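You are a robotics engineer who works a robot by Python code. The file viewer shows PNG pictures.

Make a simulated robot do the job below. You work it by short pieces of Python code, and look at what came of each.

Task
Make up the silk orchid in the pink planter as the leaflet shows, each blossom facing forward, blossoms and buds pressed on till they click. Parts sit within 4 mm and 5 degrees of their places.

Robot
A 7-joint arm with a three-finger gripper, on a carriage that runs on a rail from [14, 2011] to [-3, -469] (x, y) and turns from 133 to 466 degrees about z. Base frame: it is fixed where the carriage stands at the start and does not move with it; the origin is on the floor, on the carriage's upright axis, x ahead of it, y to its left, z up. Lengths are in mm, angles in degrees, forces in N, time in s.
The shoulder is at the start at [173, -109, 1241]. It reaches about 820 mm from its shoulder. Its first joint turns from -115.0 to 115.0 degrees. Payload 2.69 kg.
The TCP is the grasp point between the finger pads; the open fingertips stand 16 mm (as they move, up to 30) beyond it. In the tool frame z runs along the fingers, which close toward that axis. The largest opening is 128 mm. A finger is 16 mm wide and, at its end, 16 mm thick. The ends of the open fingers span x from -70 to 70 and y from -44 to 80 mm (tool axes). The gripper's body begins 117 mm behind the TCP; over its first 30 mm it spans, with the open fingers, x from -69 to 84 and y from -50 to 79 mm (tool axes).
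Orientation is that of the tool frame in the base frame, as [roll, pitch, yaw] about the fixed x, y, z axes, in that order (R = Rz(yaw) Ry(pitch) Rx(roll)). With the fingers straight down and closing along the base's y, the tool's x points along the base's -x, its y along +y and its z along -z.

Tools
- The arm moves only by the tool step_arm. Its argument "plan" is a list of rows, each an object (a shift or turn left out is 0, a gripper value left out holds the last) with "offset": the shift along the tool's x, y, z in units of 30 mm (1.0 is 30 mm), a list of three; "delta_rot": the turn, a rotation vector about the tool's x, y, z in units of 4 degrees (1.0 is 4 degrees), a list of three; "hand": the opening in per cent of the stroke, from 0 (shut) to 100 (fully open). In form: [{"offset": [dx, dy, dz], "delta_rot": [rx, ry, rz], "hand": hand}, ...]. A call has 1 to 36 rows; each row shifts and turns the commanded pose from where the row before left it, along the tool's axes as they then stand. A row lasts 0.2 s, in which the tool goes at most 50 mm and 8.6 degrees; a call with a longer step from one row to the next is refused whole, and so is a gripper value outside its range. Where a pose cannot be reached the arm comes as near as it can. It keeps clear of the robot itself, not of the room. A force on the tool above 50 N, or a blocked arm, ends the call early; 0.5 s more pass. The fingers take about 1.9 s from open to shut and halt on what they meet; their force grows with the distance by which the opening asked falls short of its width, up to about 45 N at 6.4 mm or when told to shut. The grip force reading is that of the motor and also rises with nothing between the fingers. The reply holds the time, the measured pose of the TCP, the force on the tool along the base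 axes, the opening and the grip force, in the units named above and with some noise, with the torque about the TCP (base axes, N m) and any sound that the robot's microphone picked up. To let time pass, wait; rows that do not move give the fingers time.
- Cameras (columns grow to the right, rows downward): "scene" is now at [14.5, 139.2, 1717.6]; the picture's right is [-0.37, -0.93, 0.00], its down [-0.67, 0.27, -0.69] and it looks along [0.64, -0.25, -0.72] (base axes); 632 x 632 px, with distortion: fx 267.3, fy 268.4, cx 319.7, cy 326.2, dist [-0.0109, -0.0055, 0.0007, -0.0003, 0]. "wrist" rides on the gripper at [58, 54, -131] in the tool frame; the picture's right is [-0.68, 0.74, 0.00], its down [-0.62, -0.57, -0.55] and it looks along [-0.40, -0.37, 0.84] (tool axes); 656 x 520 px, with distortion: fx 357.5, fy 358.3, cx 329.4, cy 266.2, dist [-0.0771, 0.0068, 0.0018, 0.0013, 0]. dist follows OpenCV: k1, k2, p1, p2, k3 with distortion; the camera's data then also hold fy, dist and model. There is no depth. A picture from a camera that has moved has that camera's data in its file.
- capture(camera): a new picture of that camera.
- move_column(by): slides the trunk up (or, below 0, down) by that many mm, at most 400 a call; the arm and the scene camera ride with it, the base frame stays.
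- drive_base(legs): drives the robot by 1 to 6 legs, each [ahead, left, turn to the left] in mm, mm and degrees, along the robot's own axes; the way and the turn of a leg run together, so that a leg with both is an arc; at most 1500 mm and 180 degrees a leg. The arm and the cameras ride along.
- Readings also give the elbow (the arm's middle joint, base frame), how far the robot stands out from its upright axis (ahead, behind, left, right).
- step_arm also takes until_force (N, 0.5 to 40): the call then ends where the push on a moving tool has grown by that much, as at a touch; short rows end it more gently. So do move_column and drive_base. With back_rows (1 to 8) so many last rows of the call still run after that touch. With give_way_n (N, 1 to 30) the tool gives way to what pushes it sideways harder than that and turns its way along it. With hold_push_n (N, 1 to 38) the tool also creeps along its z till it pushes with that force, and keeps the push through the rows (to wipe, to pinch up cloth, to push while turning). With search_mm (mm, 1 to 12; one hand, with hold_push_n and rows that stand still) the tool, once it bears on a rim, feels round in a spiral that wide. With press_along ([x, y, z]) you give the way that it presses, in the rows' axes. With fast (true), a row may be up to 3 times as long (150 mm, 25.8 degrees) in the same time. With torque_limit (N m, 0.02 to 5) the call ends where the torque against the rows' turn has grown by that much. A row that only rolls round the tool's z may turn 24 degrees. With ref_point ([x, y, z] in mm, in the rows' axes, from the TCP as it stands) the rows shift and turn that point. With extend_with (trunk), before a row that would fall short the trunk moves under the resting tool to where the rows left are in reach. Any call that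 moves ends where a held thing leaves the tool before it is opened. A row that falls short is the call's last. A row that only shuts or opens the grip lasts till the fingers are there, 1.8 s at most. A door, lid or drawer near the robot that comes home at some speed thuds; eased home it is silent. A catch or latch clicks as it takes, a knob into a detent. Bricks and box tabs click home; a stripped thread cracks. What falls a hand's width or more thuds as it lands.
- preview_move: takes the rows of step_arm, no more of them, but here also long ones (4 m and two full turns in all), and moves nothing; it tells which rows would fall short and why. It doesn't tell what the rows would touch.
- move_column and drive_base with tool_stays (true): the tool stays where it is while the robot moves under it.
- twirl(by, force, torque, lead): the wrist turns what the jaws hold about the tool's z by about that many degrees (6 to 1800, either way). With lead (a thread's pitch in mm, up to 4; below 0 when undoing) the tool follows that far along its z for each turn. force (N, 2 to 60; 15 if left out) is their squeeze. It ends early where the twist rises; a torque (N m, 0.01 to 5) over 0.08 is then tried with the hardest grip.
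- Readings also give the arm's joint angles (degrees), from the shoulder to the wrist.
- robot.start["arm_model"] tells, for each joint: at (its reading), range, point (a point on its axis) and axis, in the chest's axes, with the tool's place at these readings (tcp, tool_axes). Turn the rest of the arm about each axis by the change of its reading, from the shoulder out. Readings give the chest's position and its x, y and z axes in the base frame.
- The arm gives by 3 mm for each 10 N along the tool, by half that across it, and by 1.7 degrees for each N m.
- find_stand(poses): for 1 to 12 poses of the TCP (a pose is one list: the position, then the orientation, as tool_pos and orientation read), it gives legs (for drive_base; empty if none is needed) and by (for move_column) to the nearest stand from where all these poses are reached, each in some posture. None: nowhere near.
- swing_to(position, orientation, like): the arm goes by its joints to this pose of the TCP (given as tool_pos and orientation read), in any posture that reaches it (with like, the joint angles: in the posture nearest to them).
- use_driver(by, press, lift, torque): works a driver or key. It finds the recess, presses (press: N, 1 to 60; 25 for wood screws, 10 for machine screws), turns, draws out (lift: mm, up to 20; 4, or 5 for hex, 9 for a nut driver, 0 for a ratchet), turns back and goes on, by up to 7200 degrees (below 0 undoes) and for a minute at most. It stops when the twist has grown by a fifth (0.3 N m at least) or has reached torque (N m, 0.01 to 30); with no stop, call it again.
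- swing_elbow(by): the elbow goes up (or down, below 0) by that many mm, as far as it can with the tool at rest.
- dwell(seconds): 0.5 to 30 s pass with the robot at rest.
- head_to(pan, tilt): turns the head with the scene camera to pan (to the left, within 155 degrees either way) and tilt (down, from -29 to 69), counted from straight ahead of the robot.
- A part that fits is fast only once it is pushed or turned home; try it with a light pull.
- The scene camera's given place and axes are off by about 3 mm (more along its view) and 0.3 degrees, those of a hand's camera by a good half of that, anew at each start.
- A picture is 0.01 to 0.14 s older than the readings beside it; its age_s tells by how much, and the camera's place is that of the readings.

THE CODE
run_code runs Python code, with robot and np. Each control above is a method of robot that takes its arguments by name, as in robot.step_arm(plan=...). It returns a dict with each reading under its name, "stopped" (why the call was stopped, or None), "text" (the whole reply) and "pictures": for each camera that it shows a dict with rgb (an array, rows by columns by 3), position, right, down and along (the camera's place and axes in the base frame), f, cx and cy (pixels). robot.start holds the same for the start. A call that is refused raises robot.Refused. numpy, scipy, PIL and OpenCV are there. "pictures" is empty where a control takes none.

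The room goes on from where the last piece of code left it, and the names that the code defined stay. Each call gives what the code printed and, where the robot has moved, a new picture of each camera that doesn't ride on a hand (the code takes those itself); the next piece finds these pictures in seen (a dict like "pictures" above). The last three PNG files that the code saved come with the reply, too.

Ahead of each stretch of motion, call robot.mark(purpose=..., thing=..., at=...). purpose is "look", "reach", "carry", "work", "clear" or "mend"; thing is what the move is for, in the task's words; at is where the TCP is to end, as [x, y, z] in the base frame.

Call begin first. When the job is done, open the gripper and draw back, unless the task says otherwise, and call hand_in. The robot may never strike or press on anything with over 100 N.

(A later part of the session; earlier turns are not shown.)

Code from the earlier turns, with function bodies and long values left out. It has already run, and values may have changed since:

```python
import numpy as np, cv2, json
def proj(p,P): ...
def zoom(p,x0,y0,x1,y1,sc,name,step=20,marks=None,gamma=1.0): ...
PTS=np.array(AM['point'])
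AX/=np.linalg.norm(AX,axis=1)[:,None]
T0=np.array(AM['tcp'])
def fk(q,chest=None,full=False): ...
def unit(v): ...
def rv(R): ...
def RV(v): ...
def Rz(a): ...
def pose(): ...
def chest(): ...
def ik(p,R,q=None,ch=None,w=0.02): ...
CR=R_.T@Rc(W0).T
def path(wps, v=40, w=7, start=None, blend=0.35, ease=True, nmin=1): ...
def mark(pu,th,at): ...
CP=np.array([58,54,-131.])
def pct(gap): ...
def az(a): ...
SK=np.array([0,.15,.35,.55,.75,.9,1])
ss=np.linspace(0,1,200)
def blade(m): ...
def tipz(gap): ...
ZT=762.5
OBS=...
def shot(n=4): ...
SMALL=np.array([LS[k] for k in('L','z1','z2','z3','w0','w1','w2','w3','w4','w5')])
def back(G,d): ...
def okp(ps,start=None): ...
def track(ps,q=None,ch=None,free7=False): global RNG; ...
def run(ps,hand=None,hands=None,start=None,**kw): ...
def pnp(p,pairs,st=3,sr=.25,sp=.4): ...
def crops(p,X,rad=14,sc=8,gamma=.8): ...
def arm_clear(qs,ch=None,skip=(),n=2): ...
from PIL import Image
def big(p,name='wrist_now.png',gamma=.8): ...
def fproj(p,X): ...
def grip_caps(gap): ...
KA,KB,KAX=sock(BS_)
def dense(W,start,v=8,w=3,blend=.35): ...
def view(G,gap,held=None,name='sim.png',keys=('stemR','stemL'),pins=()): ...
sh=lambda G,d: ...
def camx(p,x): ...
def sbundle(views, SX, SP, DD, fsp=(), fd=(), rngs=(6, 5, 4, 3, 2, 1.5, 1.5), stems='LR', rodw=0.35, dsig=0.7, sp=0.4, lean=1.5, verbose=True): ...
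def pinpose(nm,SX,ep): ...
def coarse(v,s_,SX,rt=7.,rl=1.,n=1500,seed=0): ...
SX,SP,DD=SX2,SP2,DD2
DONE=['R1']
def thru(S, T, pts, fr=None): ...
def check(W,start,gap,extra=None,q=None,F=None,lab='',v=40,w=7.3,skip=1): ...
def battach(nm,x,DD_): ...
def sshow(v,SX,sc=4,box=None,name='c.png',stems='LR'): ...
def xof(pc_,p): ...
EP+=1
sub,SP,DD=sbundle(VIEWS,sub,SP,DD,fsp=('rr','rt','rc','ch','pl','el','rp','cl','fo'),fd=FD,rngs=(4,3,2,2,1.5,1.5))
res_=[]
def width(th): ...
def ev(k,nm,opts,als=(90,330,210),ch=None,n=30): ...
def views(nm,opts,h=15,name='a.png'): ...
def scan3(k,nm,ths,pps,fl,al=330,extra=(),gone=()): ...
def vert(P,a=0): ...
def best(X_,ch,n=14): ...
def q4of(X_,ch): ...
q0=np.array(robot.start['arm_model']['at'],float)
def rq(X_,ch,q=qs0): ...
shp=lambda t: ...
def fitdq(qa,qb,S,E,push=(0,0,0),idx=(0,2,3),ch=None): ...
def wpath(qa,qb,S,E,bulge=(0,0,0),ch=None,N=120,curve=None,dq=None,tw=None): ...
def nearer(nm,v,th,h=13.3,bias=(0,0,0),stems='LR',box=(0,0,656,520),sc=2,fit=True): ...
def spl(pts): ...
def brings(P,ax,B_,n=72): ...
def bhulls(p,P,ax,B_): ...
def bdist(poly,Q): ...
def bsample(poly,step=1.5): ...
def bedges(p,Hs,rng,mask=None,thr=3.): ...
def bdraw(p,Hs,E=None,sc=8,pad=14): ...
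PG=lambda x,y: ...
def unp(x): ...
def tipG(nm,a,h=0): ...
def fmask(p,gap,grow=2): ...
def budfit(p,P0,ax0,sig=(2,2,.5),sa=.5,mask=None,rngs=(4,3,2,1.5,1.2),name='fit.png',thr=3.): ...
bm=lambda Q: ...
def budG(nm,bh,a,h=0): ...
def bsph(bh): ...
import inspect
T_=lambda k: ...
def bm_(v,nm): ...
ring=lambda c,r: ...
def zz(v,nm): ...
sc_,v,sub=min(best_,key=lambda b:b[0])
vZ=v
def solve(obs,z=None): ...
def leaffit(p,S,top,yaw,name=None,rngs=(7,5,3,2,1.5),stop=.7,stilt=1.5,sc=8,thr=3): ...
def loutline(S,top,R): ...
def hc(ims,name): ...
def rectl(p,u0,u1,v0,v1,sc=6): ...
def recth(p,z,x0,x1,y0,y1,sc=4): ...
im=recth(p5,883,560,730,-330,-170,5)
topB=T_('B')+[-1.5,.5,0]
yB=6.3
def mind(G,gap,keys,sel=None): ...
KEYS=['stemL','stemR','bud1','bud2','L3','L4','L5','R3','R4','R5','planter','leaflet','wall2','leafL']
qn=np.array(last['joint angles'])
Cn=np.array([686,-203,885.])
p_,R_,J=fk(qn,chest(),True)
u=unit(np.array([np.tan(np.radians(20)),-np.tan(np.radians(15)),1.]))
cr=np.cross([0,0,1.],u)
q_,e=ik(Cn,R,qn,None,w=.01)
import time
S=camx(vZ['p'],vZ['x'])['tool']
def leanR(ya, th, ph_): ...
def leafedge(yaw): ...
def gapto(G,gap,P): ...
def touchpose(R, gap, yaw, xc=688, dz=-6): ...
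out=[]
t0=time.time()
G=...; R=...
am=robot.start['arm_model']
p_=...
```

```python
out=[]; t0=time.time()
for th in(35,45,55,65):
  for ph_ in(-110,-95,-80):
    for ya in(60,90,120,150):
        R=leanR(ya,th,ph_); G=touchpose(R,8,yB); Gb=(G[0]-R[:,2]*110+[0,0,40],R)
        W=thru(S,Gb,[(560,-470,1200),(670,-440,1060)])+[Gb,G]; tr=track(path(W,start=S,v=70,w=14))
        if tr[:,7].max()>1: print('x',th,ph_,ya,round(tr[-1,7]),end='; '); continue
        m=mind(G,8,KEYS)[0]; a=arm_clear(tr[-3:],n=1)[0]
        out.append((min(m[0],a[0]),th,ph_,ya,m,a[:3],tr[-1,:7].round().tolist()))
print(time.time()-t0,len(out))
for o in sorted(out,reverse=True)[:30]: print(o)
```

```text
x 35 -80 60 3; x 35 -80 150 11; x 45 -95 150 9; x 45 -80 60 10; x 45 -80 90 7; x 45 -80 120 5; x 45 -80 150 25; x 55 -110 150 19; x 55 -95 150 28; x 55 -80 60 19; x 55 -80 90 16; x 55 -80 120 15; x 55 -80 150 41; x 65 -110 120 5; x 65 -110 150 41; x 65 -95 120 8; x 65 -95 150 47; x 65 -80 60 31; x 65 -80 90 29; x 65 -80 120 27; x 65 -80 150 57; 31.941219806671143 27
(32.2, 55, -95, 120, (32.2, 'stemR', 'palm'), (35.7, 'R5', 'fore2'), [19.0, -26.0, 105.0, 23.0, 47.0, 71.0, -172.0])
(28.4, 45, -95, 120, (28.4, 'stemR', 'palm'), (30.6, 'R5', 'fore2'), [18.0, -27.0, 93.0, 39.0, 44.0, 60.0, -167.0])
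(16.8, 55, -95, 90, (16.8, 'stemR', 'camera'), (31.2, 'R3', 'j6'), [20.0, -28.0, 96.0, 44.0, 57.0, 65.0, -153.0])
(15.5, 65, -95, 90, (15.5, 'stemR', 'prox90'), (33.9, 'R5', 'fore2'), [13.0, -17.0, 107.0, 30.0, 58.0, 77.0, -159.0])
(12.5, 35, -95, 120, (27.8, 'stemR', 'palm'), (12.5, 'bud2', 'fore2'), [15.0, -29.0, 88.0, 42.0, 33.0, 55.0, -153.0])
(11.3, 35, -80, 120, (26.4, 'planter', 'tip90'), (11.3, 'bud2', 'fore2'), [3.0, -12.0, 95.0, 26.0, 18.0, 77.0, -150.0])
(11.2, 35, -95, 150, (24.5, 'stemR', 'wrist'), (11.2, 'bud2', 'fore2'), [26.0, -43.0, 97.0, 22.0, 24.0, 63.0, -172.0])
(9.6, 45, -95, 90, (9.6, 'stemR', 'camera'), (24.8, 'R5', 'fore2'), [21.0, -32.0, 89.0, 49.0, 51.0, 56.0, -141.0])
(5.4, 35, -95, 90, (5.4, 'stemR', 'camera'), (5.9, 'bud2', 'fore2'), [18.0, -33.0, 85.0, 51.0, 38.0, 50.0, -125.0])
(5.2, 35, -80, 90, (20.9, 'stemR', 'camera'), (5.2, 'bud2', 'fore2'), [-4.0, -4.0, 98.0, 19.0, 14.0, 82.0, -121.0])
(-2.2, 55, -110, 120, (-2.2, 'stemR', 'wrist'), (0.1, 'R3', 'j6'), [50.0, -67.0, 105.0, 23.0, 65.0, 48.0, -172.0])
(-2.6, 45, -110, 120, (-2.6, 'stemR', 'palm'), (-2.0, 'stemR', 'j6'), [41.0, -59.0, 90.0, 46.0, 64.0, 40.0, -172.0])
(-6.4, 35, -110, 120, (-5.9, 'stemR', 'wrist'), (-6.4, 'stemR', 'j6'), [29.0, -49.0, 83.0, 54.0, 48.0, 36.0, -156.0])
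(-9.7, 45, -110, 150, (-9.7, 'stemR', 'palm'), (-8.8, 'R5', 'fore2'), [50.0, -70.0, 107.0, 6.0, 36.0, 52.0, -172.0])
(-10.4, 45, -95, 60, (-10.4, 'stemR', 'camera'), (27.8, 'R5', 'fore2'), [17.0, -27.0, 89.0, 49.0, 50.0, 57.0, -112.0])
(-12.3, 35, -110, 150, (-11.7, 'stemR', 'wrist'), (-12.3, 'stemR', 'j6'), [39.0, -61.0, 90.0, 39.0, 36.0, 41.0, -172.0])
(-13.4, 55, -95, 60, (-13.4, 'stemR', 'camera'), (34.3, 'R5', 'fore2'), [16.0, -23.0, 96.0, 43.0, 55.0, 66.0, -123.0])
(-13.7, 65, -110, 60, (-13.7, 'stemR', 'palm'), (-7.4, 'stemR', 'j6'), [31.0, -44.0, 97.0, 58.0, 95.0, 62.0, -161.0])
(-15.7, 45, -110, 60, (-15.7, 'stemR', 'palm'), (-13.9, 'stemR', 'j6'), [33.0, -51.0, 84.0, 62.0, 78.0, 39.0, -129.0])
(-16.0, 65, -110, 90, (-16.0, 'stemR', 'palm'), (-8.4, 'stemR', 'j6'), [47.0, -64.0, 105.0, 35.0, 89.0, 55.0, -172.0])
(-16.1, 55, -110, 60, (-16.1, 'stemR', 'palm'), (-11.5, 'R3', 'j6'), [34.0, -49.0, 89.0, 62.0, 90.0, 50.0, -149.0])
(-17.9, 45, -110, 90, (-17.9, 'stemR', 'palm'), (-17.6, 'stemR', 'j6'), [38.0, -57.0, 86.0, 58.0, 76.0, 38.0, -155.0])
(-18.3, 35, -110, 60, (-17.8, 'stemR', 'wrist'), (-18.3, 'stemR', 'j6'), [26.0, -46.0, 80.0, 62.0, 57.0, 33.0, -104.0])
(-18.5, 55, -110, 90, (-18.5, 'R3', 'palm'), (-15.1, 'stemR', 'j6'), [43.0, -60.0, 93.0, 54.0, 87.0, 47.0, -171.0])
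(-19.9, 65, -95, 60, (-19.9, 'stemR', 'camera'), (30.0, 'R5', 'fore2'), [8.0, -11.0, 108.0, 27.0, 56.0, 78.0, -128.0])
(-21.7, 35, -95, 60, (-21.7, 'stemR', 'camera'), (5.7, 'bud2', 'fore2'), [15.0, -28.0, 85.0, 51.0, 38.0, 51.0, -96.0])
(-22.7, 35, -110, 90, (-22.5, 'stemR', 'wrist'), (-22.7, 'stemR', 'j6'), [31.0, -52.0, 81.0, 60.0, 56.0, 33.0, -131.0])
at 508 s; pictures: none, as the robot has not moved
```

```python
out=[]; t0=time.time(); ch0=chest()
qs0=np.array([18,-27,93,39,44,60,-160.])
for dz in(0,-150):
 ch=(ch0[0]+[0,0,dz],ch0[1])
 for th in(45,50,55):
  for ph_ in(-96,-92,-88):
    for ya in(100,110,120):
        R=leanR(ya,th,ph_); G=touchpose(R,8,yB,xc=692); q_,e=ik(*G,qs0,ch,w=.01)
        if e>1: continue
        m=mind(G,8,KEYS)[0]; a=arm_clear([q_],ch,n=1)[0]
        out.append((min(m[0],a[0]),dz,th,ph_,ya,m,a[:3],q_.round().tolist()))
print(time.time()-t0,len(out))
for o in sorted(out,reverse=True)[:40]: print(o)
```

```text
9.655033826828003 52
(42.8, -150, 55, -92, 120, (42.8, 'planter', 'tip90'), (43.5, 'R5', 'fore2'), [27.0, -36.0, 78.0, 46.0, 44.0, 74.0, -166.0])
(36.3, -150, 50, -92, 120, (40.2, 'stemR', 'palm'), (36.3, 'R5', 'fore2'), [26.0, -35.0, 75.0, 48.0, 39.0, 71.0, -162.0])
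(34.2, 0, 55, -96, 120, (34.2, 'stemR', 'palm'), (36.7, 'R5', 'fore2'), [20.0, -27.0, 105.0, 22.0, 48.0, 70.0, -172.0])
(34.2, -150, 55, -96, 120, (34.2, 'stemR', 'palm'), (41.4, 'R5', 'fore2'), [33.0, -44.0, 76.0, 51.0, 50.0, 67.0, -169.0])
(32.9, -150, 55, -88, 100, (32.9, 'planter', 'tip90'), (42.1, 'R5', 'fore2'), [23.0, -31.0, 75.0, 51.0, 42.0, 77.0, -148.0])
(32.5, 0, 50, -88, 100, (32.5, 'planter', 'tip90'), (33.3, 'R5', 'fore2'), [9.0, -13.0, 100.0, 29.0, 37.0, 75.0, -149.0])
(32.5, -150, 50, -88, 100, (32.5, 'planter', 'tip90'), (35.7, 'R5', 'fore2'), [22.0, -31.0, 72.0, 53.0, 38.0, 74.0, -143.0])
(32.3, 0, 45, -92, 120, (38.5, 'stemR', 'palm'), (32.3, 'R5', 'fore2'), [11.0, -18.0, 97.0, 30.0, 36.0, 68.0, -163.0])
(31.7, 0, 50, -96, 120, (31.7, 'stemR', 'palm'), (33.4, 'R5', 'fore2'), [19.0, -27.0, 98.0, 34.0, 48.0, 64.0, -171.0])
(31.7, -150, 50, -96, 120, (31.7, 'stemR', 'palm'), (33.4, 'R5', 'fore2'), [31.0, -42.0, 72.0, 53.0, 45.0, 65.0, -164.0])
(31.6, 0, 50, -92, 120, (40.2, 'stemR', 'palm'), (31.6, 'R5', 'fore2'), [8.0, -12.0, 102.0, 24.0, 38.0, 74.0, -168.0])
(30.6, 0, 45, -96, 120, (30.6, 'stemR', 'palm'), (30.9, 'R5', 'fore2'), [19.0, -29.0, 94.0, 38.0, 44.0, 60.0, -166.0])
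(30.4, -150, 45, -92, 120, (38.5, 'stemR', 'palm'), (30.4, 'R5', 'fore2'), [23.0, -34.0, 72.0, 49.0, 34.0, 70.0, -156.0])
(30.0, -150, 55, -88, 110, (30.0, 'planter', 'tip90'), (42.9, 'R5', 'fore2'), [26.0, -34.0, 76.0, 50.0, 42.0, 77.0, -157.0])
(29.9, 0, 50, -88, 110, (29.9, 'planter', 'tip90'), (33.7, 'R5', 'fore2'), [10.0, -15.0, 100.0, 29.0, 38.0, 75.0, -158.0])
(29.9, 0, 45, -88, 100, (29.9, 'stemR', 'prox90'), (33.8, 'R5', 'fore2'), [11.0, -18.0, 95.0, 35.0, 36.0, 69.0, -144.0])
(29.9, -150, 50, -88, 110, (29.9, 'planter', 'tip90'), (35.9, 'R5', 'fore2'), [24.0, -33.0, 73.0, 52.0, 38.0, 74.0, -152.0])
(29.9, -150, 45, -88, 100, (29.9, 'stemR', 'prox90'), (30.2, 'R5', 'fore2'), [20.0, -30.0, 70.0, 54.0, 33.0, 71.0, -138.0])
(29.0, 0, 55, -88, 110, (30.0, 'planter', 'tip90'), (29.0, 'R5', 'fore2'), [0.0, -0.0, 108.0, 16.0, 35.0, 85.0, -162.0])
(28.5, 0, 45, -88, 110, (28.5, 'stemR', 'palm'), (33.5, 'R5', 'fore2'), [12.0, -20.0, 95.0, 35.0, 36.0, 69.0, -154.0])
(28.5, -150, 45, -88, 110, (28.5, 'stemR', 'palm'), (30.0, 'R5', 'fore2'), [22.0, -33.0, 70.0, 53.0, 33.0, 71.0, -147.0])
(27.5, 0, 50, -88, 120, (27.5, 'planter', 'tip90'), (32.6, 'R5', 'fore2'), [11.0, -17.0, 100.0, 28.0, 38.0, 74.0, -168.0])
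(27.5, -150, 50, -88, 120, (27.5, 'planter', 'tip90'), (34.9, 'R5', 'fore2'), [26.0, -36.0, 74.0, 50.0, 38.0, 74.0, -161.0])
(27.4, 0, 55, -88, 120, (27.4, 'planter', 'tip90'), (28.3, 'R5', 'fore2'), [1.0, -1.0, 108.0, 16.0, 35.0, 85.0, -172.0])
(27.4, -150, 55, -88, 120, (27.4, 'planter', 'tip90'), (42.3, 'R5', 'fore2'), [28.0, -36.0, 77.0, 48.0, 42.0, 77.0, -166.0])
(27.1, -150, 45, -96, 120, (30.6, 'stemR', 'palm'), (27.1, 'R5', 'fore2'), [27.0, -39.0, 70.0, 55.0, 39.0, 63.0, -158.0])
(26.6, 0, 55, -92, 100, (26.6, 'stemR', 'palm'), (37.1, 'R5', 'fore2'), [15.0, -21.0, 100.0, 34.0, 48.0, 71.0, -158.0])
(26.6, -150, 55, -92, 100, (26.6, 'stemR', 'palm'), (40.0, 'R5', 'fore2'), [28.0, -37.0, 73.0, 58.0, 49.0, 70.0, -152.0])
(25.5, 0, 45, -88, 120, (25.5, 'stemR', 'palm'), (31.9, 'R5', 'fore2'), [14.0, -22.0, 96.0, 34.0, 36.0, 69.0, -163.0])
(25.5, -150, 45, -88, 120, (25.5, 'stemR', 'palm'), (28.7, 'R5', 'fore2'), [24.0, -35.0, 71.0, 52.0, 33.0, 71.0, -156.0])
(24.8, 0, 50, -92, 100, (24.8, 'stemR', 'palm'), (33.9, 'R5', 'fore2'), [17.0, -24.0, 95.0, 40.0, 47.0, 66.0, -153.0])
(24.8, -150, 50, -92, 100, (24.8, 'stemR', 'palm'), (32.7, 'R5', 'fore2'), [26.0, -36.0, 70.0, 60.0, 44.0, 67.0, -146.0])
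(24.6, 0, 55, -92, 110, (24.6, 'stemR', 'palm'), (37.5, 'R5', 'fore2'), [17.0, -23.0, 101.0, 33.0, 48.0, 71.0, -167.0])
(24.6, -150, 55, -92, 110, (24.6, 'stemR', 'palm'), (40.7, 'R5', 'fore2'), [30.0, -40.0, 74.0, 56.0, 49.0, 70.0, -161.0])
(22.9, 0, 45, -92, 100, (22.9, 'stemR', 'prox90'), (31.4, 'R5', 'fore2'), [16.0, -26.0, 91.0, 44.0, 44.0, 61.0, -148.0])
(22.9, -150, 45, -92, 100, (22.9, 'stemR', 'prox90'), (26.6, 'R5', 'fore2'), [23.0, -35.0, 67.0, 60.0, 39.0, 65.0, -140.0])
(21.6, 0, 50, -92, 110, (21.6, 'stemR', 'palm'), (33.6, 'R5', 'fore2'), [19.0, -27.0, 96.0, 39.0, 47.0, 66.0, -163.0])
(21.6, -150, 50, -92, 110, (21.6, 'stemR', 'palm'), (32.8, 'R5', 'fore2'), [28.0, -39.0, 70.0, 58.0, 44.0, 67.0, -155.0])
(20.5, 0, 45, -92, 110, (20.5, 'stemR', 'palm'), (30.6, 'R5', 'fore2'), [19.0, -28.0, 92.0, 43.0, 44.0, 61.0, -157.0])
(20.5, -150, 45, -92, 110, (20.5, 'stemR', 'palm'), (26.3, 'R5', 'fore2'), [26.0, -38.0, 68.0, 59.0, 39.0, 65.0, -149.0])
at 508 s; pictures: none, as the robot has not moved
```

```python
RN=leanR(104,46,-89); GN=touchpose(RN,8,yB,xc=692,dz=-5); print(GN[0],gapto(GN,8,leafedge(yB)))
GE=touchpose(RN,8,-.7,xc=692,dz=-5); print(GE[0],gapto(GE,8,leafedge(-.7)))
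for dz_ in(-3,3): print(dz_,gapto(sh(GN,(0,0,dz_)),8,leafedge(yB))[:2])
HV=sh(GN,(0,3,30)); 
W=thru(S,HV,[(545,-470,1215),(672,-440,1070),(690,-320,985)],fr=[.3,.7,.97])+[HV]
ps,qe=check(W,S,8,skip=0,v=38,w=7)
ds=dense(W,S,v=15,w=4); KA_=[k for k in OBS if k not in('teal','wall','wall2')]
print([mind(g,8 if i>6 else 128,['stemR','bud2','R5','R3','R1','R4','leafB','leafR','planter','pegs','block'])[0] for i,g in enumerate(ds)][::2])
tr=track(ps); print(tr.round()); print([arm_clear([q_],n=1)[0][:3] for q_ in tr[-8:]])
print(okp(ps,start=S))
hc([view(HV,8,keys=('planter','stemL','stemR','leafB')),view(GN,8,keys=('planter','stemL','stemR','leafB'))],'sim.png')
```

```text
[ 683.98 -222.01  902.47] (np.float64(0.002546520802262364), 'tip330', array([ 689.2, -228.1,  886. ]), 0.4398597995412174)
[ 683.98 -228.22  902.47] (np.float64(0.0011279734661098217), 'tip330', array([ 689.4, -234.6,  886.2]), 0.45141507392115504)
-3 (np.float64(-2.0376037921072), 'tip330')
3 (np.float64(2.032830473686907), 'tip330')
 18 rows; clear [(21.5, 'leafB', 'tip330', 77), (38.7, 'R1', 'camera', 78), (38.8, 'stemR', 'camera', 78), (150.9, 'table', 'tip90', 78)] of 79 
   q end [  18.  -27.   89.   42.   40.   67. -149.    0.] err 0.0 |q5|,|q7| max [ 40. 151.] q6 67.0 95.0 arm [(48.5, 'stemR', 'j6', 8), (48.6, 'R5', 'j6', 8)]
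[(116.3, 'bud2', 'tip210'), (97.8, 'bud2', 'tip210'), (82.9, 'bud2', 'tip210'), (73.5, 'bud2', 'tip210'), (107.5, 'R5', 'tip210'), (96.9, 'R5', 'tip210'), (85.0, 'R5', 'tip210'), (71.9, 'R5', 'tip210'), (62.6, 'R5', 'tip210'), (60.8, 'R5', 'tip90'), (69.2, 'R5', 'tip90'), (78.8, 'R5', 'k1_90'), (82.3, 'R3', 'tip90'), (76.8, 'R3', 'tip90'), (69.7, 'stemR', 'tip90'), (64.4, 'R3', 'k1_90'), (61.6, 'stemR', 'tip90'), (54.6, 'stemR', 'k1_90'), (49.8, 'stemR', 'k1_90'), (38.9, 'stemR', 'palm'), (26.4, 'leafB', 'tip330'), (21.7, 'leafB', 'tip330')]
[[  21.  -47.    6.   93.  -25.   95.  -74.    0.]
 [  26.  -46.    8.   96.  -20.   88.  -80.    0.]
 [  31.  -44.   11.   97.  -14.   82.  -88.    0.]
 [  35.  -43.   14.   96.   -9.   78.  -97.    0.]
 [  38.  -41.   19.   95.   -4.   75. -104.    0.]
 [  40.  -40.   25.   92.    1.   72. -111.    0.]
 [  40.  -39.   32.   89.    7.   69. -118.    0.]
 [  40.  -37.   40.   84.   11.   69. -124.    0.]
 [  39.  -35.   47.   77.   15.   70. -130.    0.]
 [  37.  -33.   55.   70.   18.   71. -136.    0.]
 [  35.  -31.   61.   65.   21.   72. -140.    0.]
 [  34.  -31.   66.   62.   25.   72. -144.    0.]
 [  32.  -30.   71.   58.   28.   72. -148.    0.]
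 [  29.  -29.   76.   53.   31.   72. -150.    0.]
 [  26.  -28.   81.   49.   34.   72. -151.    0.]
 [  23.  -28.   84.   47.   37.   69. -150.    0.]
 [  20.  -28.   87.   44.   39.   67. -149.    0.]
 [  18.  -27.   89.   42.   40.   67. -149.    0.]]
[(162.3, 'bud2', 'j6'), (140.9, 'R5', 'j6'), (118.5, 'R5', 'j6'), (99.8, 'R5', 'j6'), (82.0, 'R5', 'j6'), (62.2, 'R5', 'j6'), (48.5, 'stemR', 'j6'), (40.7, 'stemR', 'j6')]
(True, 'every row is in reach')
at 508 s; pictures: scene, sim.png
```

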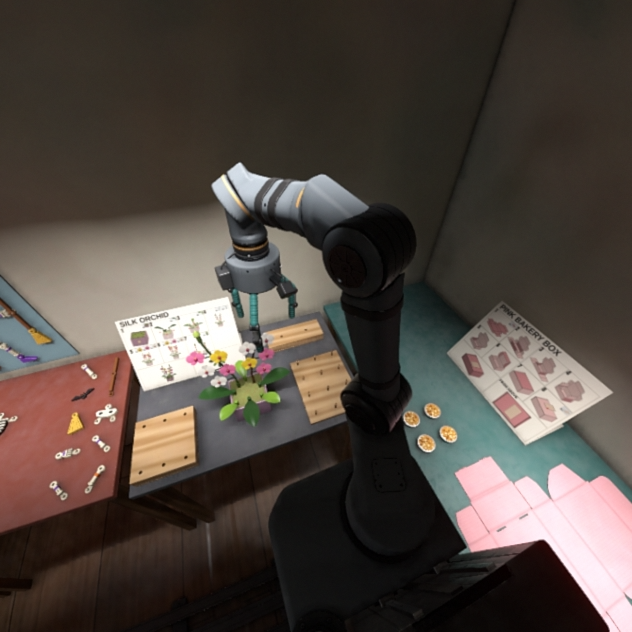

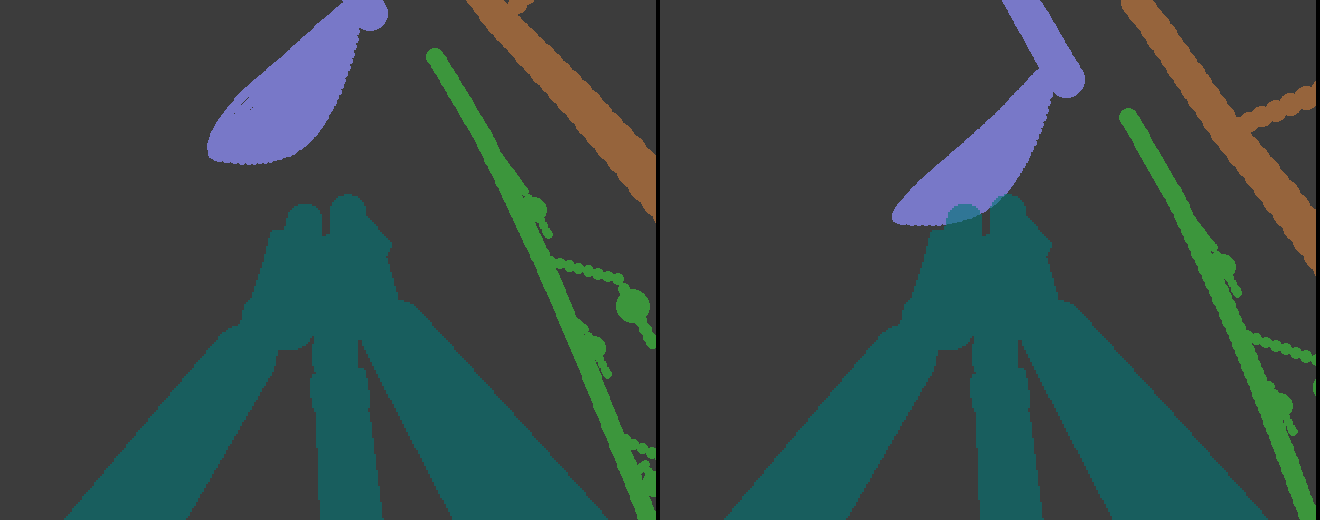

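```python
cl=[mind(g,float(max(8,128-10*i)),['stemR','bud2','R5','R3','R1','R4','leafB','leafR','planter','pegs','block'])[0] for i,g in enumerate(ps)]; print(cl)
if min(c[0] for c in cl[:15])>40:
    mark('mend','back leaf',GN[0]); r=run(ps[:15],hand=pct(8),start=S)
    qa=np.array(r['joint angles']); tr=track(ps[15:]+[GN],q=qa); print(tr.round()); print([arm_clear([q_],n=1)[0][:3] for q_ in tr])
    pN=shot(); big(pN)
```

```text
[(109.2, 'bud2', 'tip210'), (88.3, 'bud2', 'tip210'), (75.7, 'bud2', 'tip210'), (73.3, 'bud2', 'tip210'), (73.4, 'bud2', 'tip210'), (69.6, 'R5', 'tip210'), (58.9, 'R5', 'tip210'), (52.2, 'R5', 'tip90'), (60.6, 'R5', 'tip90'), (71.4, 'R3', 'tip90'), (71.1, 'R3', 'tip90'), (65.3, 'stemR', 'tip90'), (63.8, 'R3', 'k1_90'), (58.7, 'stemR', 'k1_90'), (50.9, 'stemR', 'k1_90'), (40.1, 'stemR', 'palm'), (24.6, 'leafB', 'tip330'), (21.7, 'leafB', 'tip330')]
t 511.9 pos [689.0, -303.3, 979.5] ori [-167.9, 43.3, -72.2] F [-0.2, -0.2, 0.2] T [0.03, 0.04, 0.03] gap 7.5 gf 0.0 
 q [25.6, -27.7, 79.7, 50.0, 33.3, 72.1, -151.3] chest [-3.4, -466.4, 1284.0]  
  >> joints allow a turn about the tool's z of: [330.0, -30.0]
 cam-err [-0.1  -4.93  5.41] [-0.08 -0.01  0.05]
[[  22.  -27.   84.   47.   36.   70. -151.    0.]
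 [  19.  -26.   87.   44.   38.   68. -149.    0.]
 [  16.  -25.   89.   42.   39.   67. -149.    0.]
 [  13.  -20.   95.   35.   38.   69. -150.    0.]]
[(62.2, 'R5', 'j6'), (48.5, 'stemR', 'j6'), (40.7, 'stemR', 'j6'), (33.8, 'R5', 'fore2')]
at 512 s; pictures: scene, wrist_now.png
```

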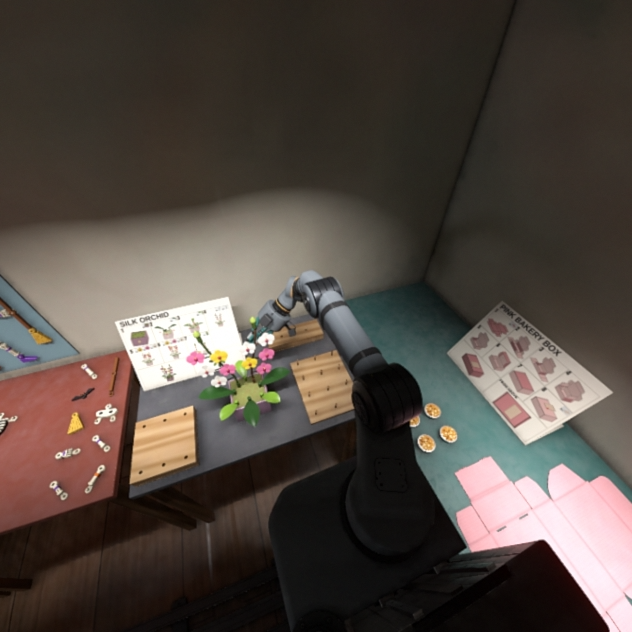

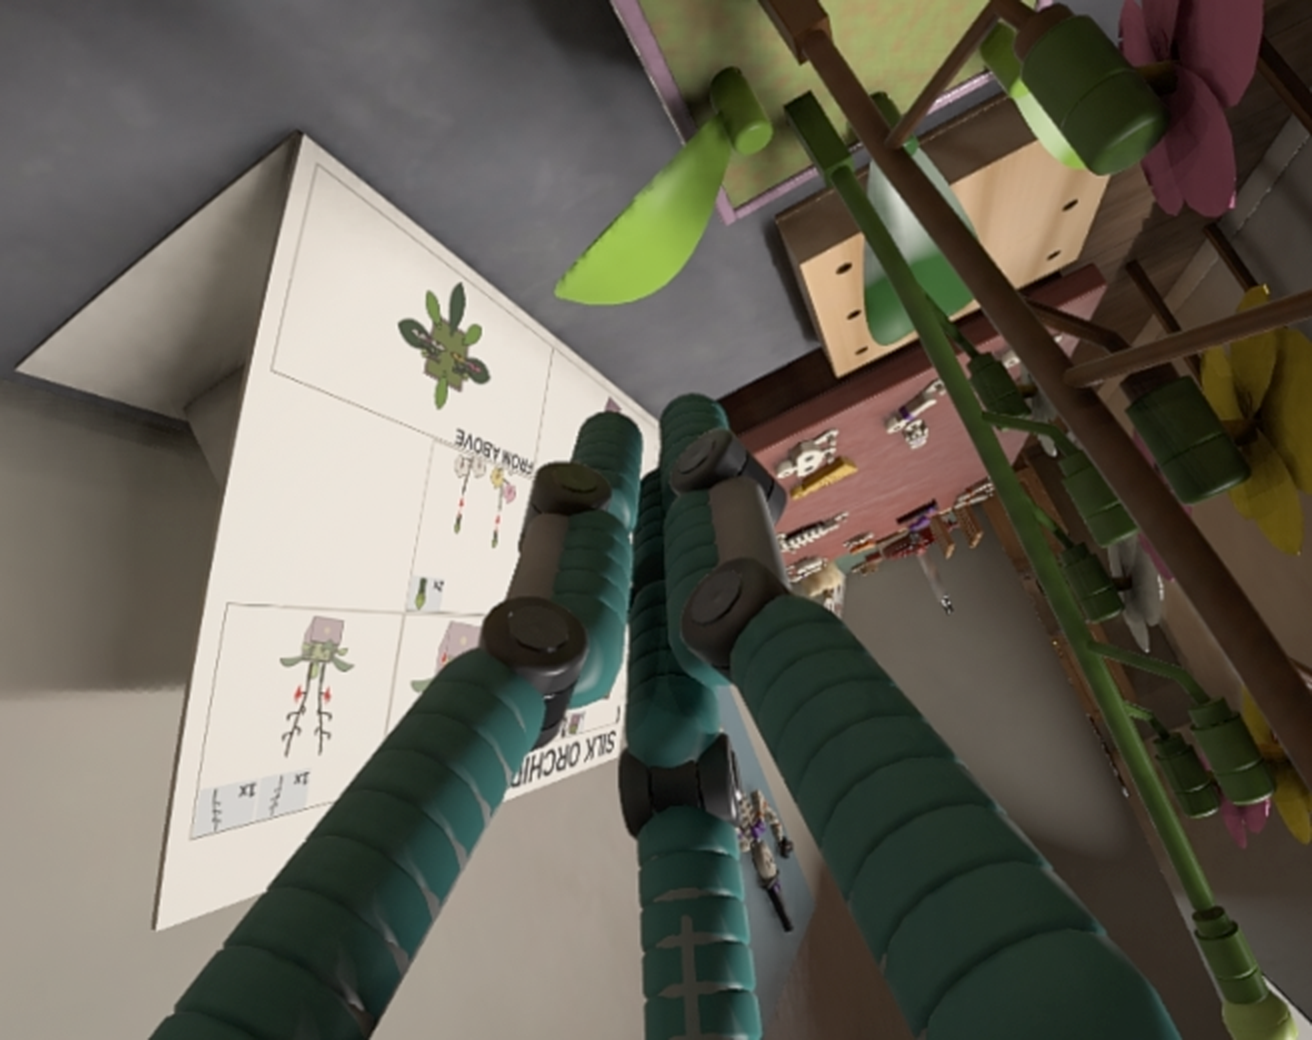

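```python
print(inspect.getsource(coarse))
EP+=1
for a in'LR': SX[EP,a]=SX[EP-1,a].copy()
def camfit(p,x,att=DONE,rngs=(8,6,5,4,3,3,2,2,1.5),st=5,sr=.7):
    v=dict(p=p,x=np.array(x,float),st=st,sr=sr,held=[],att=list(att),ep=EP,pins=[])
    sub={(EP,a):SX[EP-1,a].copy() for a in'LR'}; sub,_,_=sbundle([v],sub,SP,DD,rngs=rngs,verbose=False)
    print(v['x'].round(2),[sub[EP,a].round(2).tolist() for a in'LR'],v['rms']); return v,sub
res_=[camfit(pN,x) for x in([0,0,0,0,0,0],[0,4,-4,0,0,0],[2,2,-3,0,.3,0])]
v,sub=min(res_,key=lambda a:np.mean([b[0] for b in a[0]['rms'].values()])); SX.update(sub); vN=v; vN['tool']=camx(pN,v['x'])['tool']; sshow(vN,SX,sc=2,box=(0,0,656,520)); print(vN['tool'][0]-ps[14][0])
x,im=leaffit(camx(pN,v['x']),SMALL,topB,yB,sc=6,stop=2); im.save('b.png')
```

```text
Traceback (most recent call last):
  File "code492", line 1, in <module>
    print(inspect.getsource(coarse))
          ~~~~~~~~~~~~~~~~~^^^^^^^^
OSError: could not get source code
at 512 s; pictures: none, as the robot has not moved
```

```python
EP+=1
for a in'LR': SX[EP,a]=SX[EP-1,a].copy()
def camfit(p,x,att=DONE,rngs=(8,6,5,4,3,3,2,2,1.5),st=5,sr=.7):
    v=dict(p=p,x=np.array(x,float),st=st,sr=sr,held=[],att=list(att),ep=EP,pins=[])
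    sub={(EP,a):SX[EP-1,a].copy() for a in'LR'}; sub,_,_=sbundle([v],sub,SP,DD,rngs=rngs,verbose=False)
    print(v['x'].round(2),[sub[EP,a].round(2).tolist() for a in'LR'],v['rms']); return v,sub
res_=[camfit(pN,x) for x in([0,0,0,0,0,0],[0,4,-4,0,0,0],[2,2,-3,0,.3,0])]
v,sub=min(res_,key=lambda a:np.mean([b[0] for b in a[0]['rms'].values()])); SX.update(sub); vN=v; vN['tool']=camx(pN,v['x'])['tool']; sshow(vN,SX,sc=2,box=(0,0,656,520)); print(vN['tool'][0]-ps[14][0])
x,im=leaffit(camx(pN,v['x']),SMALL,topB,yB,sc=6,stop=2); im.save('b.png')
```

```text
[-1.28  4.04 -2.59  0.25  0.31 -0.44] [[-0.51, 0.22, -0.04, -1.14, -0.46, -0.93], [0.53, -0.28, 0.08, 0.8, -0.74, 0.24]] {'L': (0.79, 462), 'R': (0.57, 267), 'R1': (0.27, 128), 'R2': (0.43, 163), 'L1': (0.71, 156), 'L2': (0.72, 140), 'L3': (1.09, 112), 'L4': (1.08, 143), 'L5': (1.23, 89)}
[-0.36  2.81 -3.7   0.43  0.4  -0.15] [[-0.11, 0.52, -0.21, -0.45, -0.79, -0.55], [0.12, -0.56, 0.26, -0.38, -1.18, 0.45]] {'L': (0.44, 484), 'R': (0.64, 236), 'R1': (1.17, 146), 'R2': (0.63, 179), 'L1': (0.76, 157), 'L2': (0.63, 146), 'L3': (0.5, 120), 'L4': (0.66, 129), 'L5': (0.46, 90)}
[ 1.33  0.06 -2.19  0.1   0.17  0.2 ] [[0.3, -0.54, -0.43, -0.27, -0.88, -0.09], [-0.32, 0.54, 0.46, 1.84, -0.47, 0.46]] {'L': (0.45, 483), 'R': (0.85, 262), 'R1': (1.0, 145), 'R2': (0.7, 162), 'L1': (0.83, 152), 'L2': (0.57, 140), 'L3': (0.49, 120), 'L4': (0.57, 134), 'L5': (0.52, 87)}
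[-0.42 -1.87  2.51]
leaf yaw 10.6 (+4.3) shift [ 1.  -7.5  1.2] tilt [-1.7 -0. ] rms 0.60 67 sd yaw 0.86
at 512 s; pictures: c.png, b.png
```

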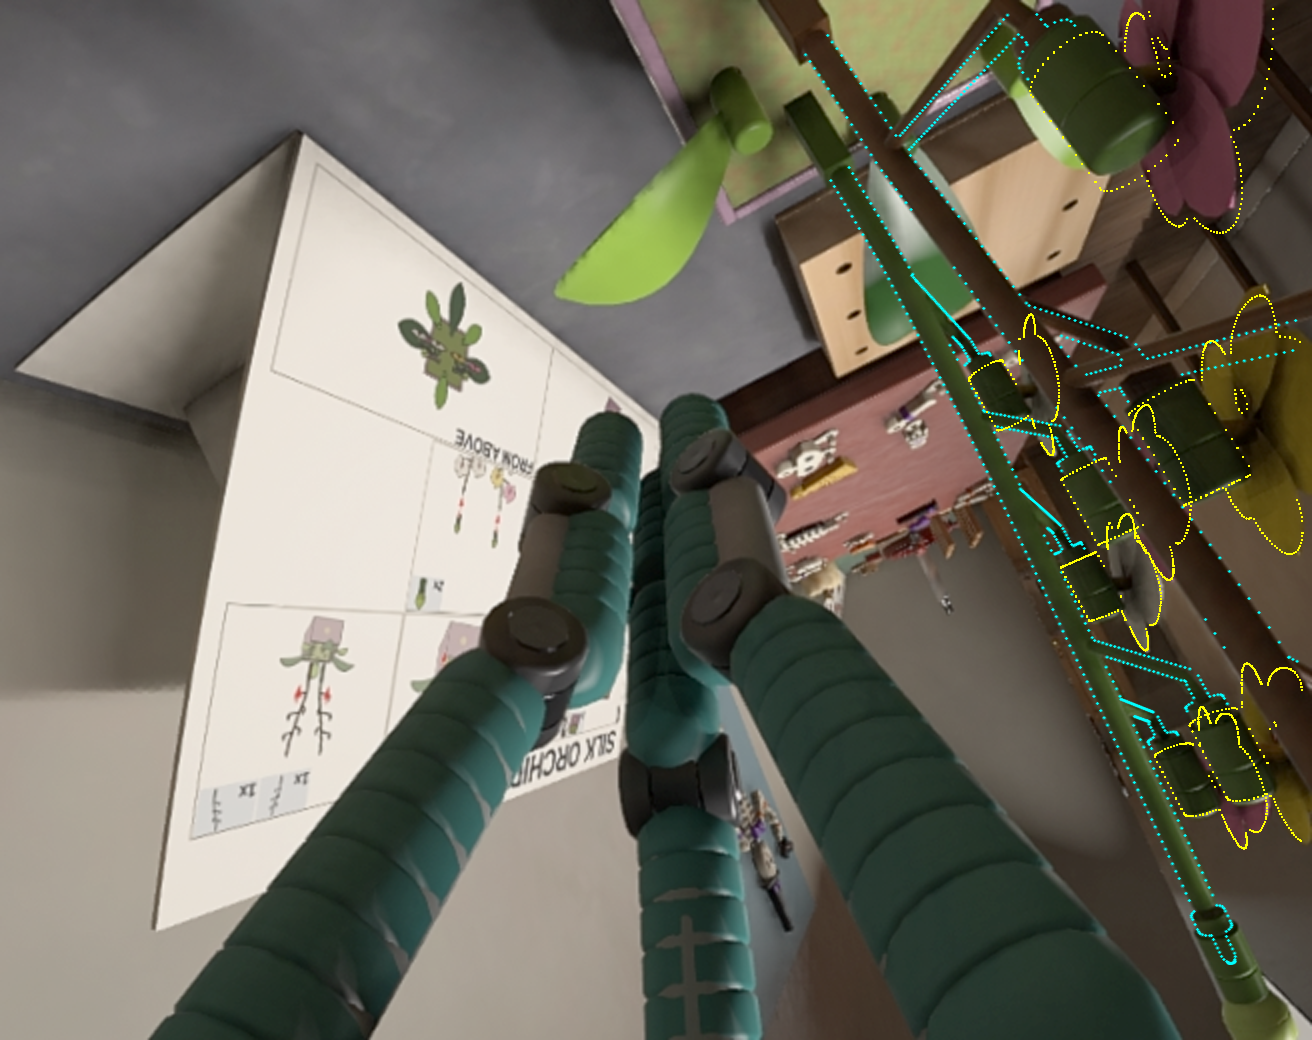

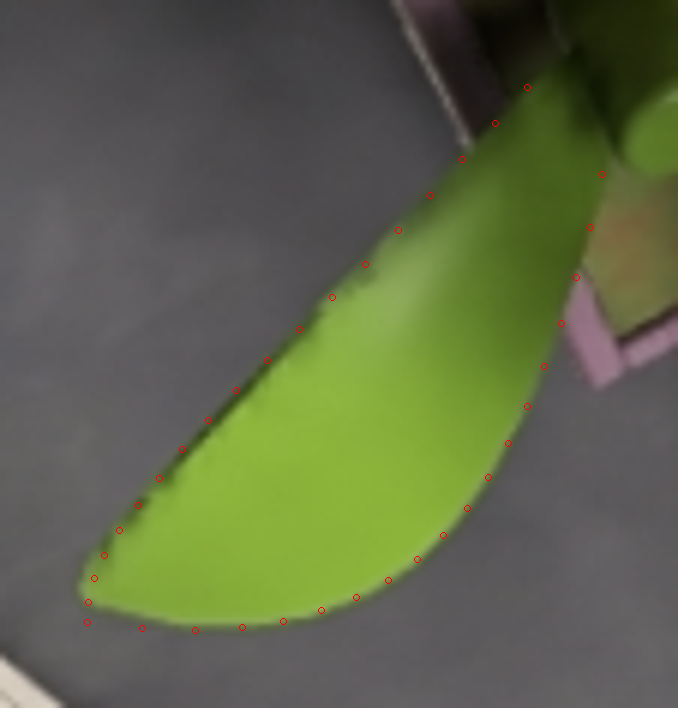

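```python
for a in'LR': SX[EP,a]=SX[EP-1,a].copy()
print(KA,KB)
def sockt(n_):
    P,R=battach(n_,SX[EP,n_[0]],DD); return P+R@KB
LM={'B':T_('B'),'Lt':pinpose('Lt',SX,EP)[0],'R1':sockt('R1'),'R2':sockt('R2'),'L4':sockt('L4'),'L5':sockt('L5'),'corner':np.array([583.7,-252,853.5])+Rz(-.7)@[65,65,0],'leaflet':np.array([777.5,-265,762.])}
px=camx(pN,[0,3,-4,.2,.3,-.2]); uv=proj(px,np.array(list(LM.values())))
a=crops(pN,uv[:4],rad=22,sc=7,gamma=.6); b=crops(pN,uv[4:],rad=22,sc=7,gamma=.6); im=Image.new('RGB',(a.width,a.height*2+4)); im.paste(a,(0,0)); im.paste(b,(0,a.height+4)); im.save('b.png')
```

```text
[  0.   -11.25 -14.2 ] [ 0.    8.98 -9.42]
[[380.3, 70.8], [605.9, 463.6], [567.2, 78.0], [608.5, 247.5]]
[[625.1, 396.9], [600.6, 404.4], [365.8, 116.2], [148.5, 65.3]]
at 512 s; pictures: b.png
```

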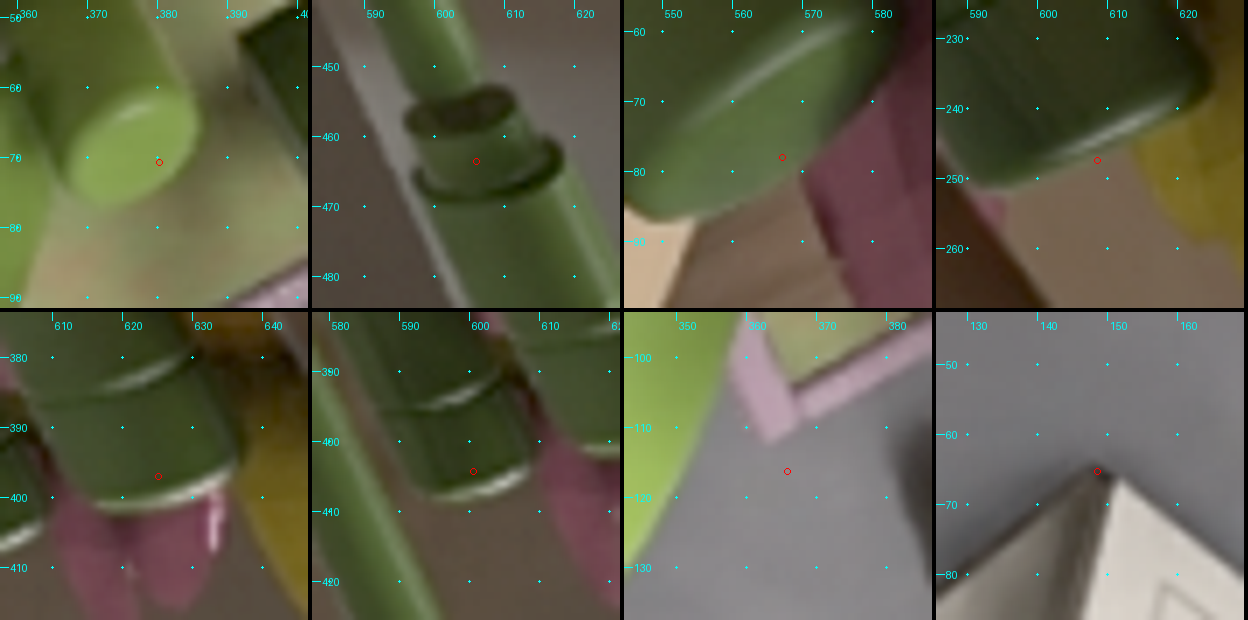

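```python
prs=[(LM[k],u) for k,u in(('B',(376.6,68.8)),('Lt',(607.3,465)),('R1',(563,73)),('R2',(607.5,245)),('L4',(625,398)),('L5',(601.5,405.3)))]
pN2=pnp(pN,prs,st=5,sr=.6,sp=.8); x=xof(pN2,pN)
v=dict(p=pN,x=np.array(x,float),st=5,sr=.7,held=[],att=list(DONE),ep=EP,pins=[],pairs=prs[:1]); sub={(EP,a):SX[EP-1,a].copy() for a in'LR'}; sub,_,_=sbundle([v],sub,SP,DD,rngs=(3,2,2,1.5),verbose=True)
vN=v; SX.update(sub); pn=camx(pN,v['x']); vN['tool']=pn['tool']; print(pn['tool'][0]-ps[14][0]); sshow(vN,SX,sc=2,box=(250,0,656,520))
def lmarks(yaw,top=None):
    a,b=blade(SMALL); return np.r_[a[20::10],a[-1:],b[20::10]]@Rz(yaw).T+(topB if top is None else top)
zoom(pn,265,20,400,165,7,'b.png',step=10,marks=fproj(pn,lmarks(yB)))
```

```text
pnp [-1.53  5.67 -2.79 -0.01  0.48 -0.35] res px [ 0.2  0.4 -0.5  0.2  0.1 -0.4 -0.4  0.4  0.7 -0.4 -0.1 -0.1] sd [0.83 0.46 0.62]
cam [-1.5   4.98 -2.66  0.16  0.17 -0.13] {'pts': [0.1, -0.1], 'L': (0.47, 487), 'R': (0.84, 269), 'R1': (0.34, 128), 'R2': (0.74, 161), 'L1': (0.76, 158), 'L2': (0.79, 139), 'L3': (0.48, 111), 'L4': (0.65, 126), 'L5': (0.57, 89)}
stem (52, 'L') [-0.22  0.29  0.06 -0.99 -1.07 -0.52]
stem (52, 'R') [-0.05 -0.4  -0.03  0.87 -0.7   0.58]
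[-1.42  0.09  3.01]
at 512 s; pictures: c.png, b.png
```

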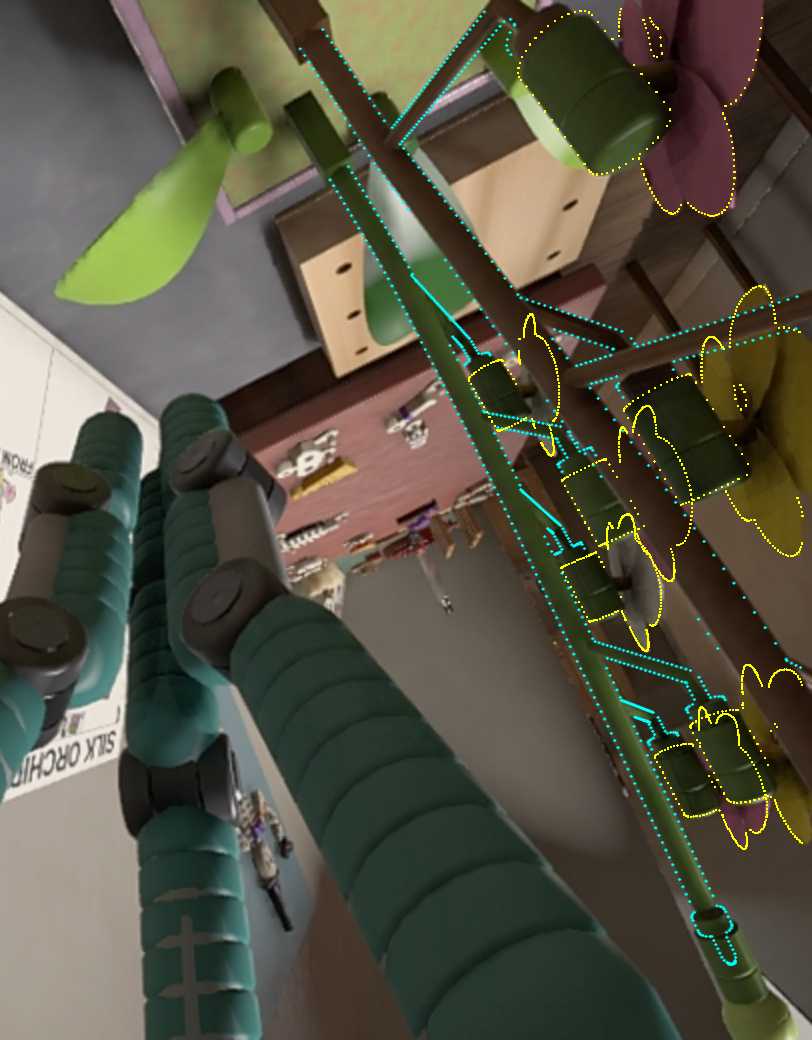

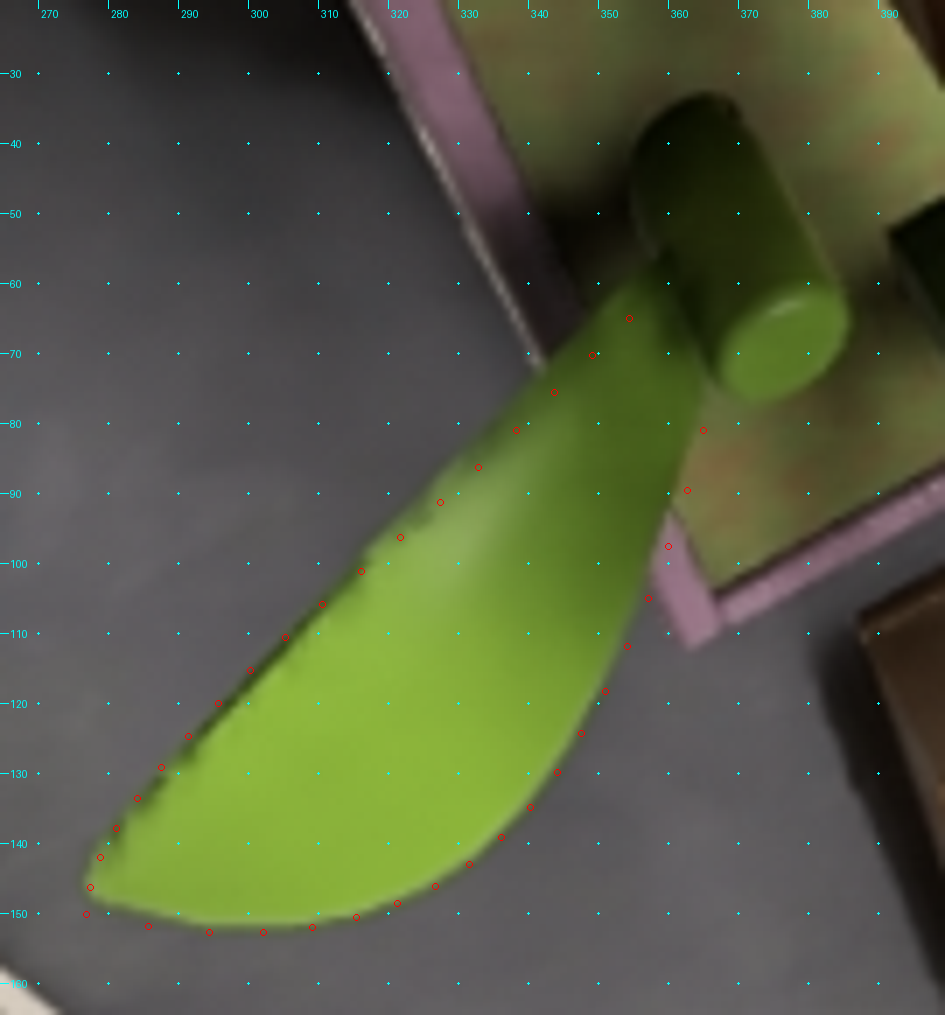

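```python
S=vN['tool']; PC=sh(GN,(0,9,0)); HV=sh(GN,(0,6,28))
ps=path([HV,sh(PC,(0,0,10))],start=S,v=26,w=6)+[sh(PC,(0,0,4)),PC]; print(np.array([p[0] for p in ps]).round(1))
print([round(gapto(g,8,leafedge(yB))[0],1) for g in ps],mind(PC,8,KEYS)[:3],arm_clear(track(ps)))
ok=okp(ps,start=S); print(ok)
if ok[0]:
    r=run(ps,start=S); pO=shot(); big(pO); print(arm_clear([np.array(r['joint angles'])]))
    px=camx(pO,vN['x']); uv=proj(px,np.array([LM['B'],LM['corner']])); print(uv, gapto(px['tool'],8,leafedge(yB)))
```

```text
[[ 686.7 -289.3  971.9]
 [ 686.  -269.5  960.7]
 [ 685.2 -249.7  949.5]
 [ 684.5 -229.9  938.3]
 [ 684.  -214.9  923.7]
 [ 684.  -213.   912.5]
 [ 684.  -213.   906.5]
 [ 684.  -213.   902.5]]
[np.float64(58.6), np.float64(45.6), np.float64(34.8), np.float64(24.3), np.float64(19.5), np.float64(12.9), np.float64(8.7), np.float64(6.0)] [(27.0, 'stemR', 'prox90'), (31.8, 'planter', 'tip90'), (41.2, 'R3', 'palm')] [(27.9, 'R5', 'fore2', 7), (39.5, 'stemR', 'j6', 4)]
(True, 'every row is in reach')
t 513.9 pos [685.9, -218.0, 901.4] ori [-166.4, 44.5, -70.3] F [-0.5, 0.4, 0.7] T [-0.01, 0.02, 0.0] gap 7.5 gf 0.0 
 q [13.1, -21.1, 95.4, 35.4, 38.9, 67.6, -149.6] chest [-3.3, -466.9, 1283.9]  
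  >> joints allow a turn about the tool's z of: [330.0, -30.0]
 cam-err [-0.51 -4.74 -0.32] [ 0.2  -0.41  0.01]
[(31.4, 'R5', 'fore2', 0), (43.3, 'stemR', 'j6', 0)]
[[403.18  85.53]
 [368.57 148.62]] (np.float64(3.807483686995754), 'tip330', array([ 687.6, -227.6,  886.1]), 0.7012374342795145)
at 514 s; pictures: scene, wrist_now.png
```

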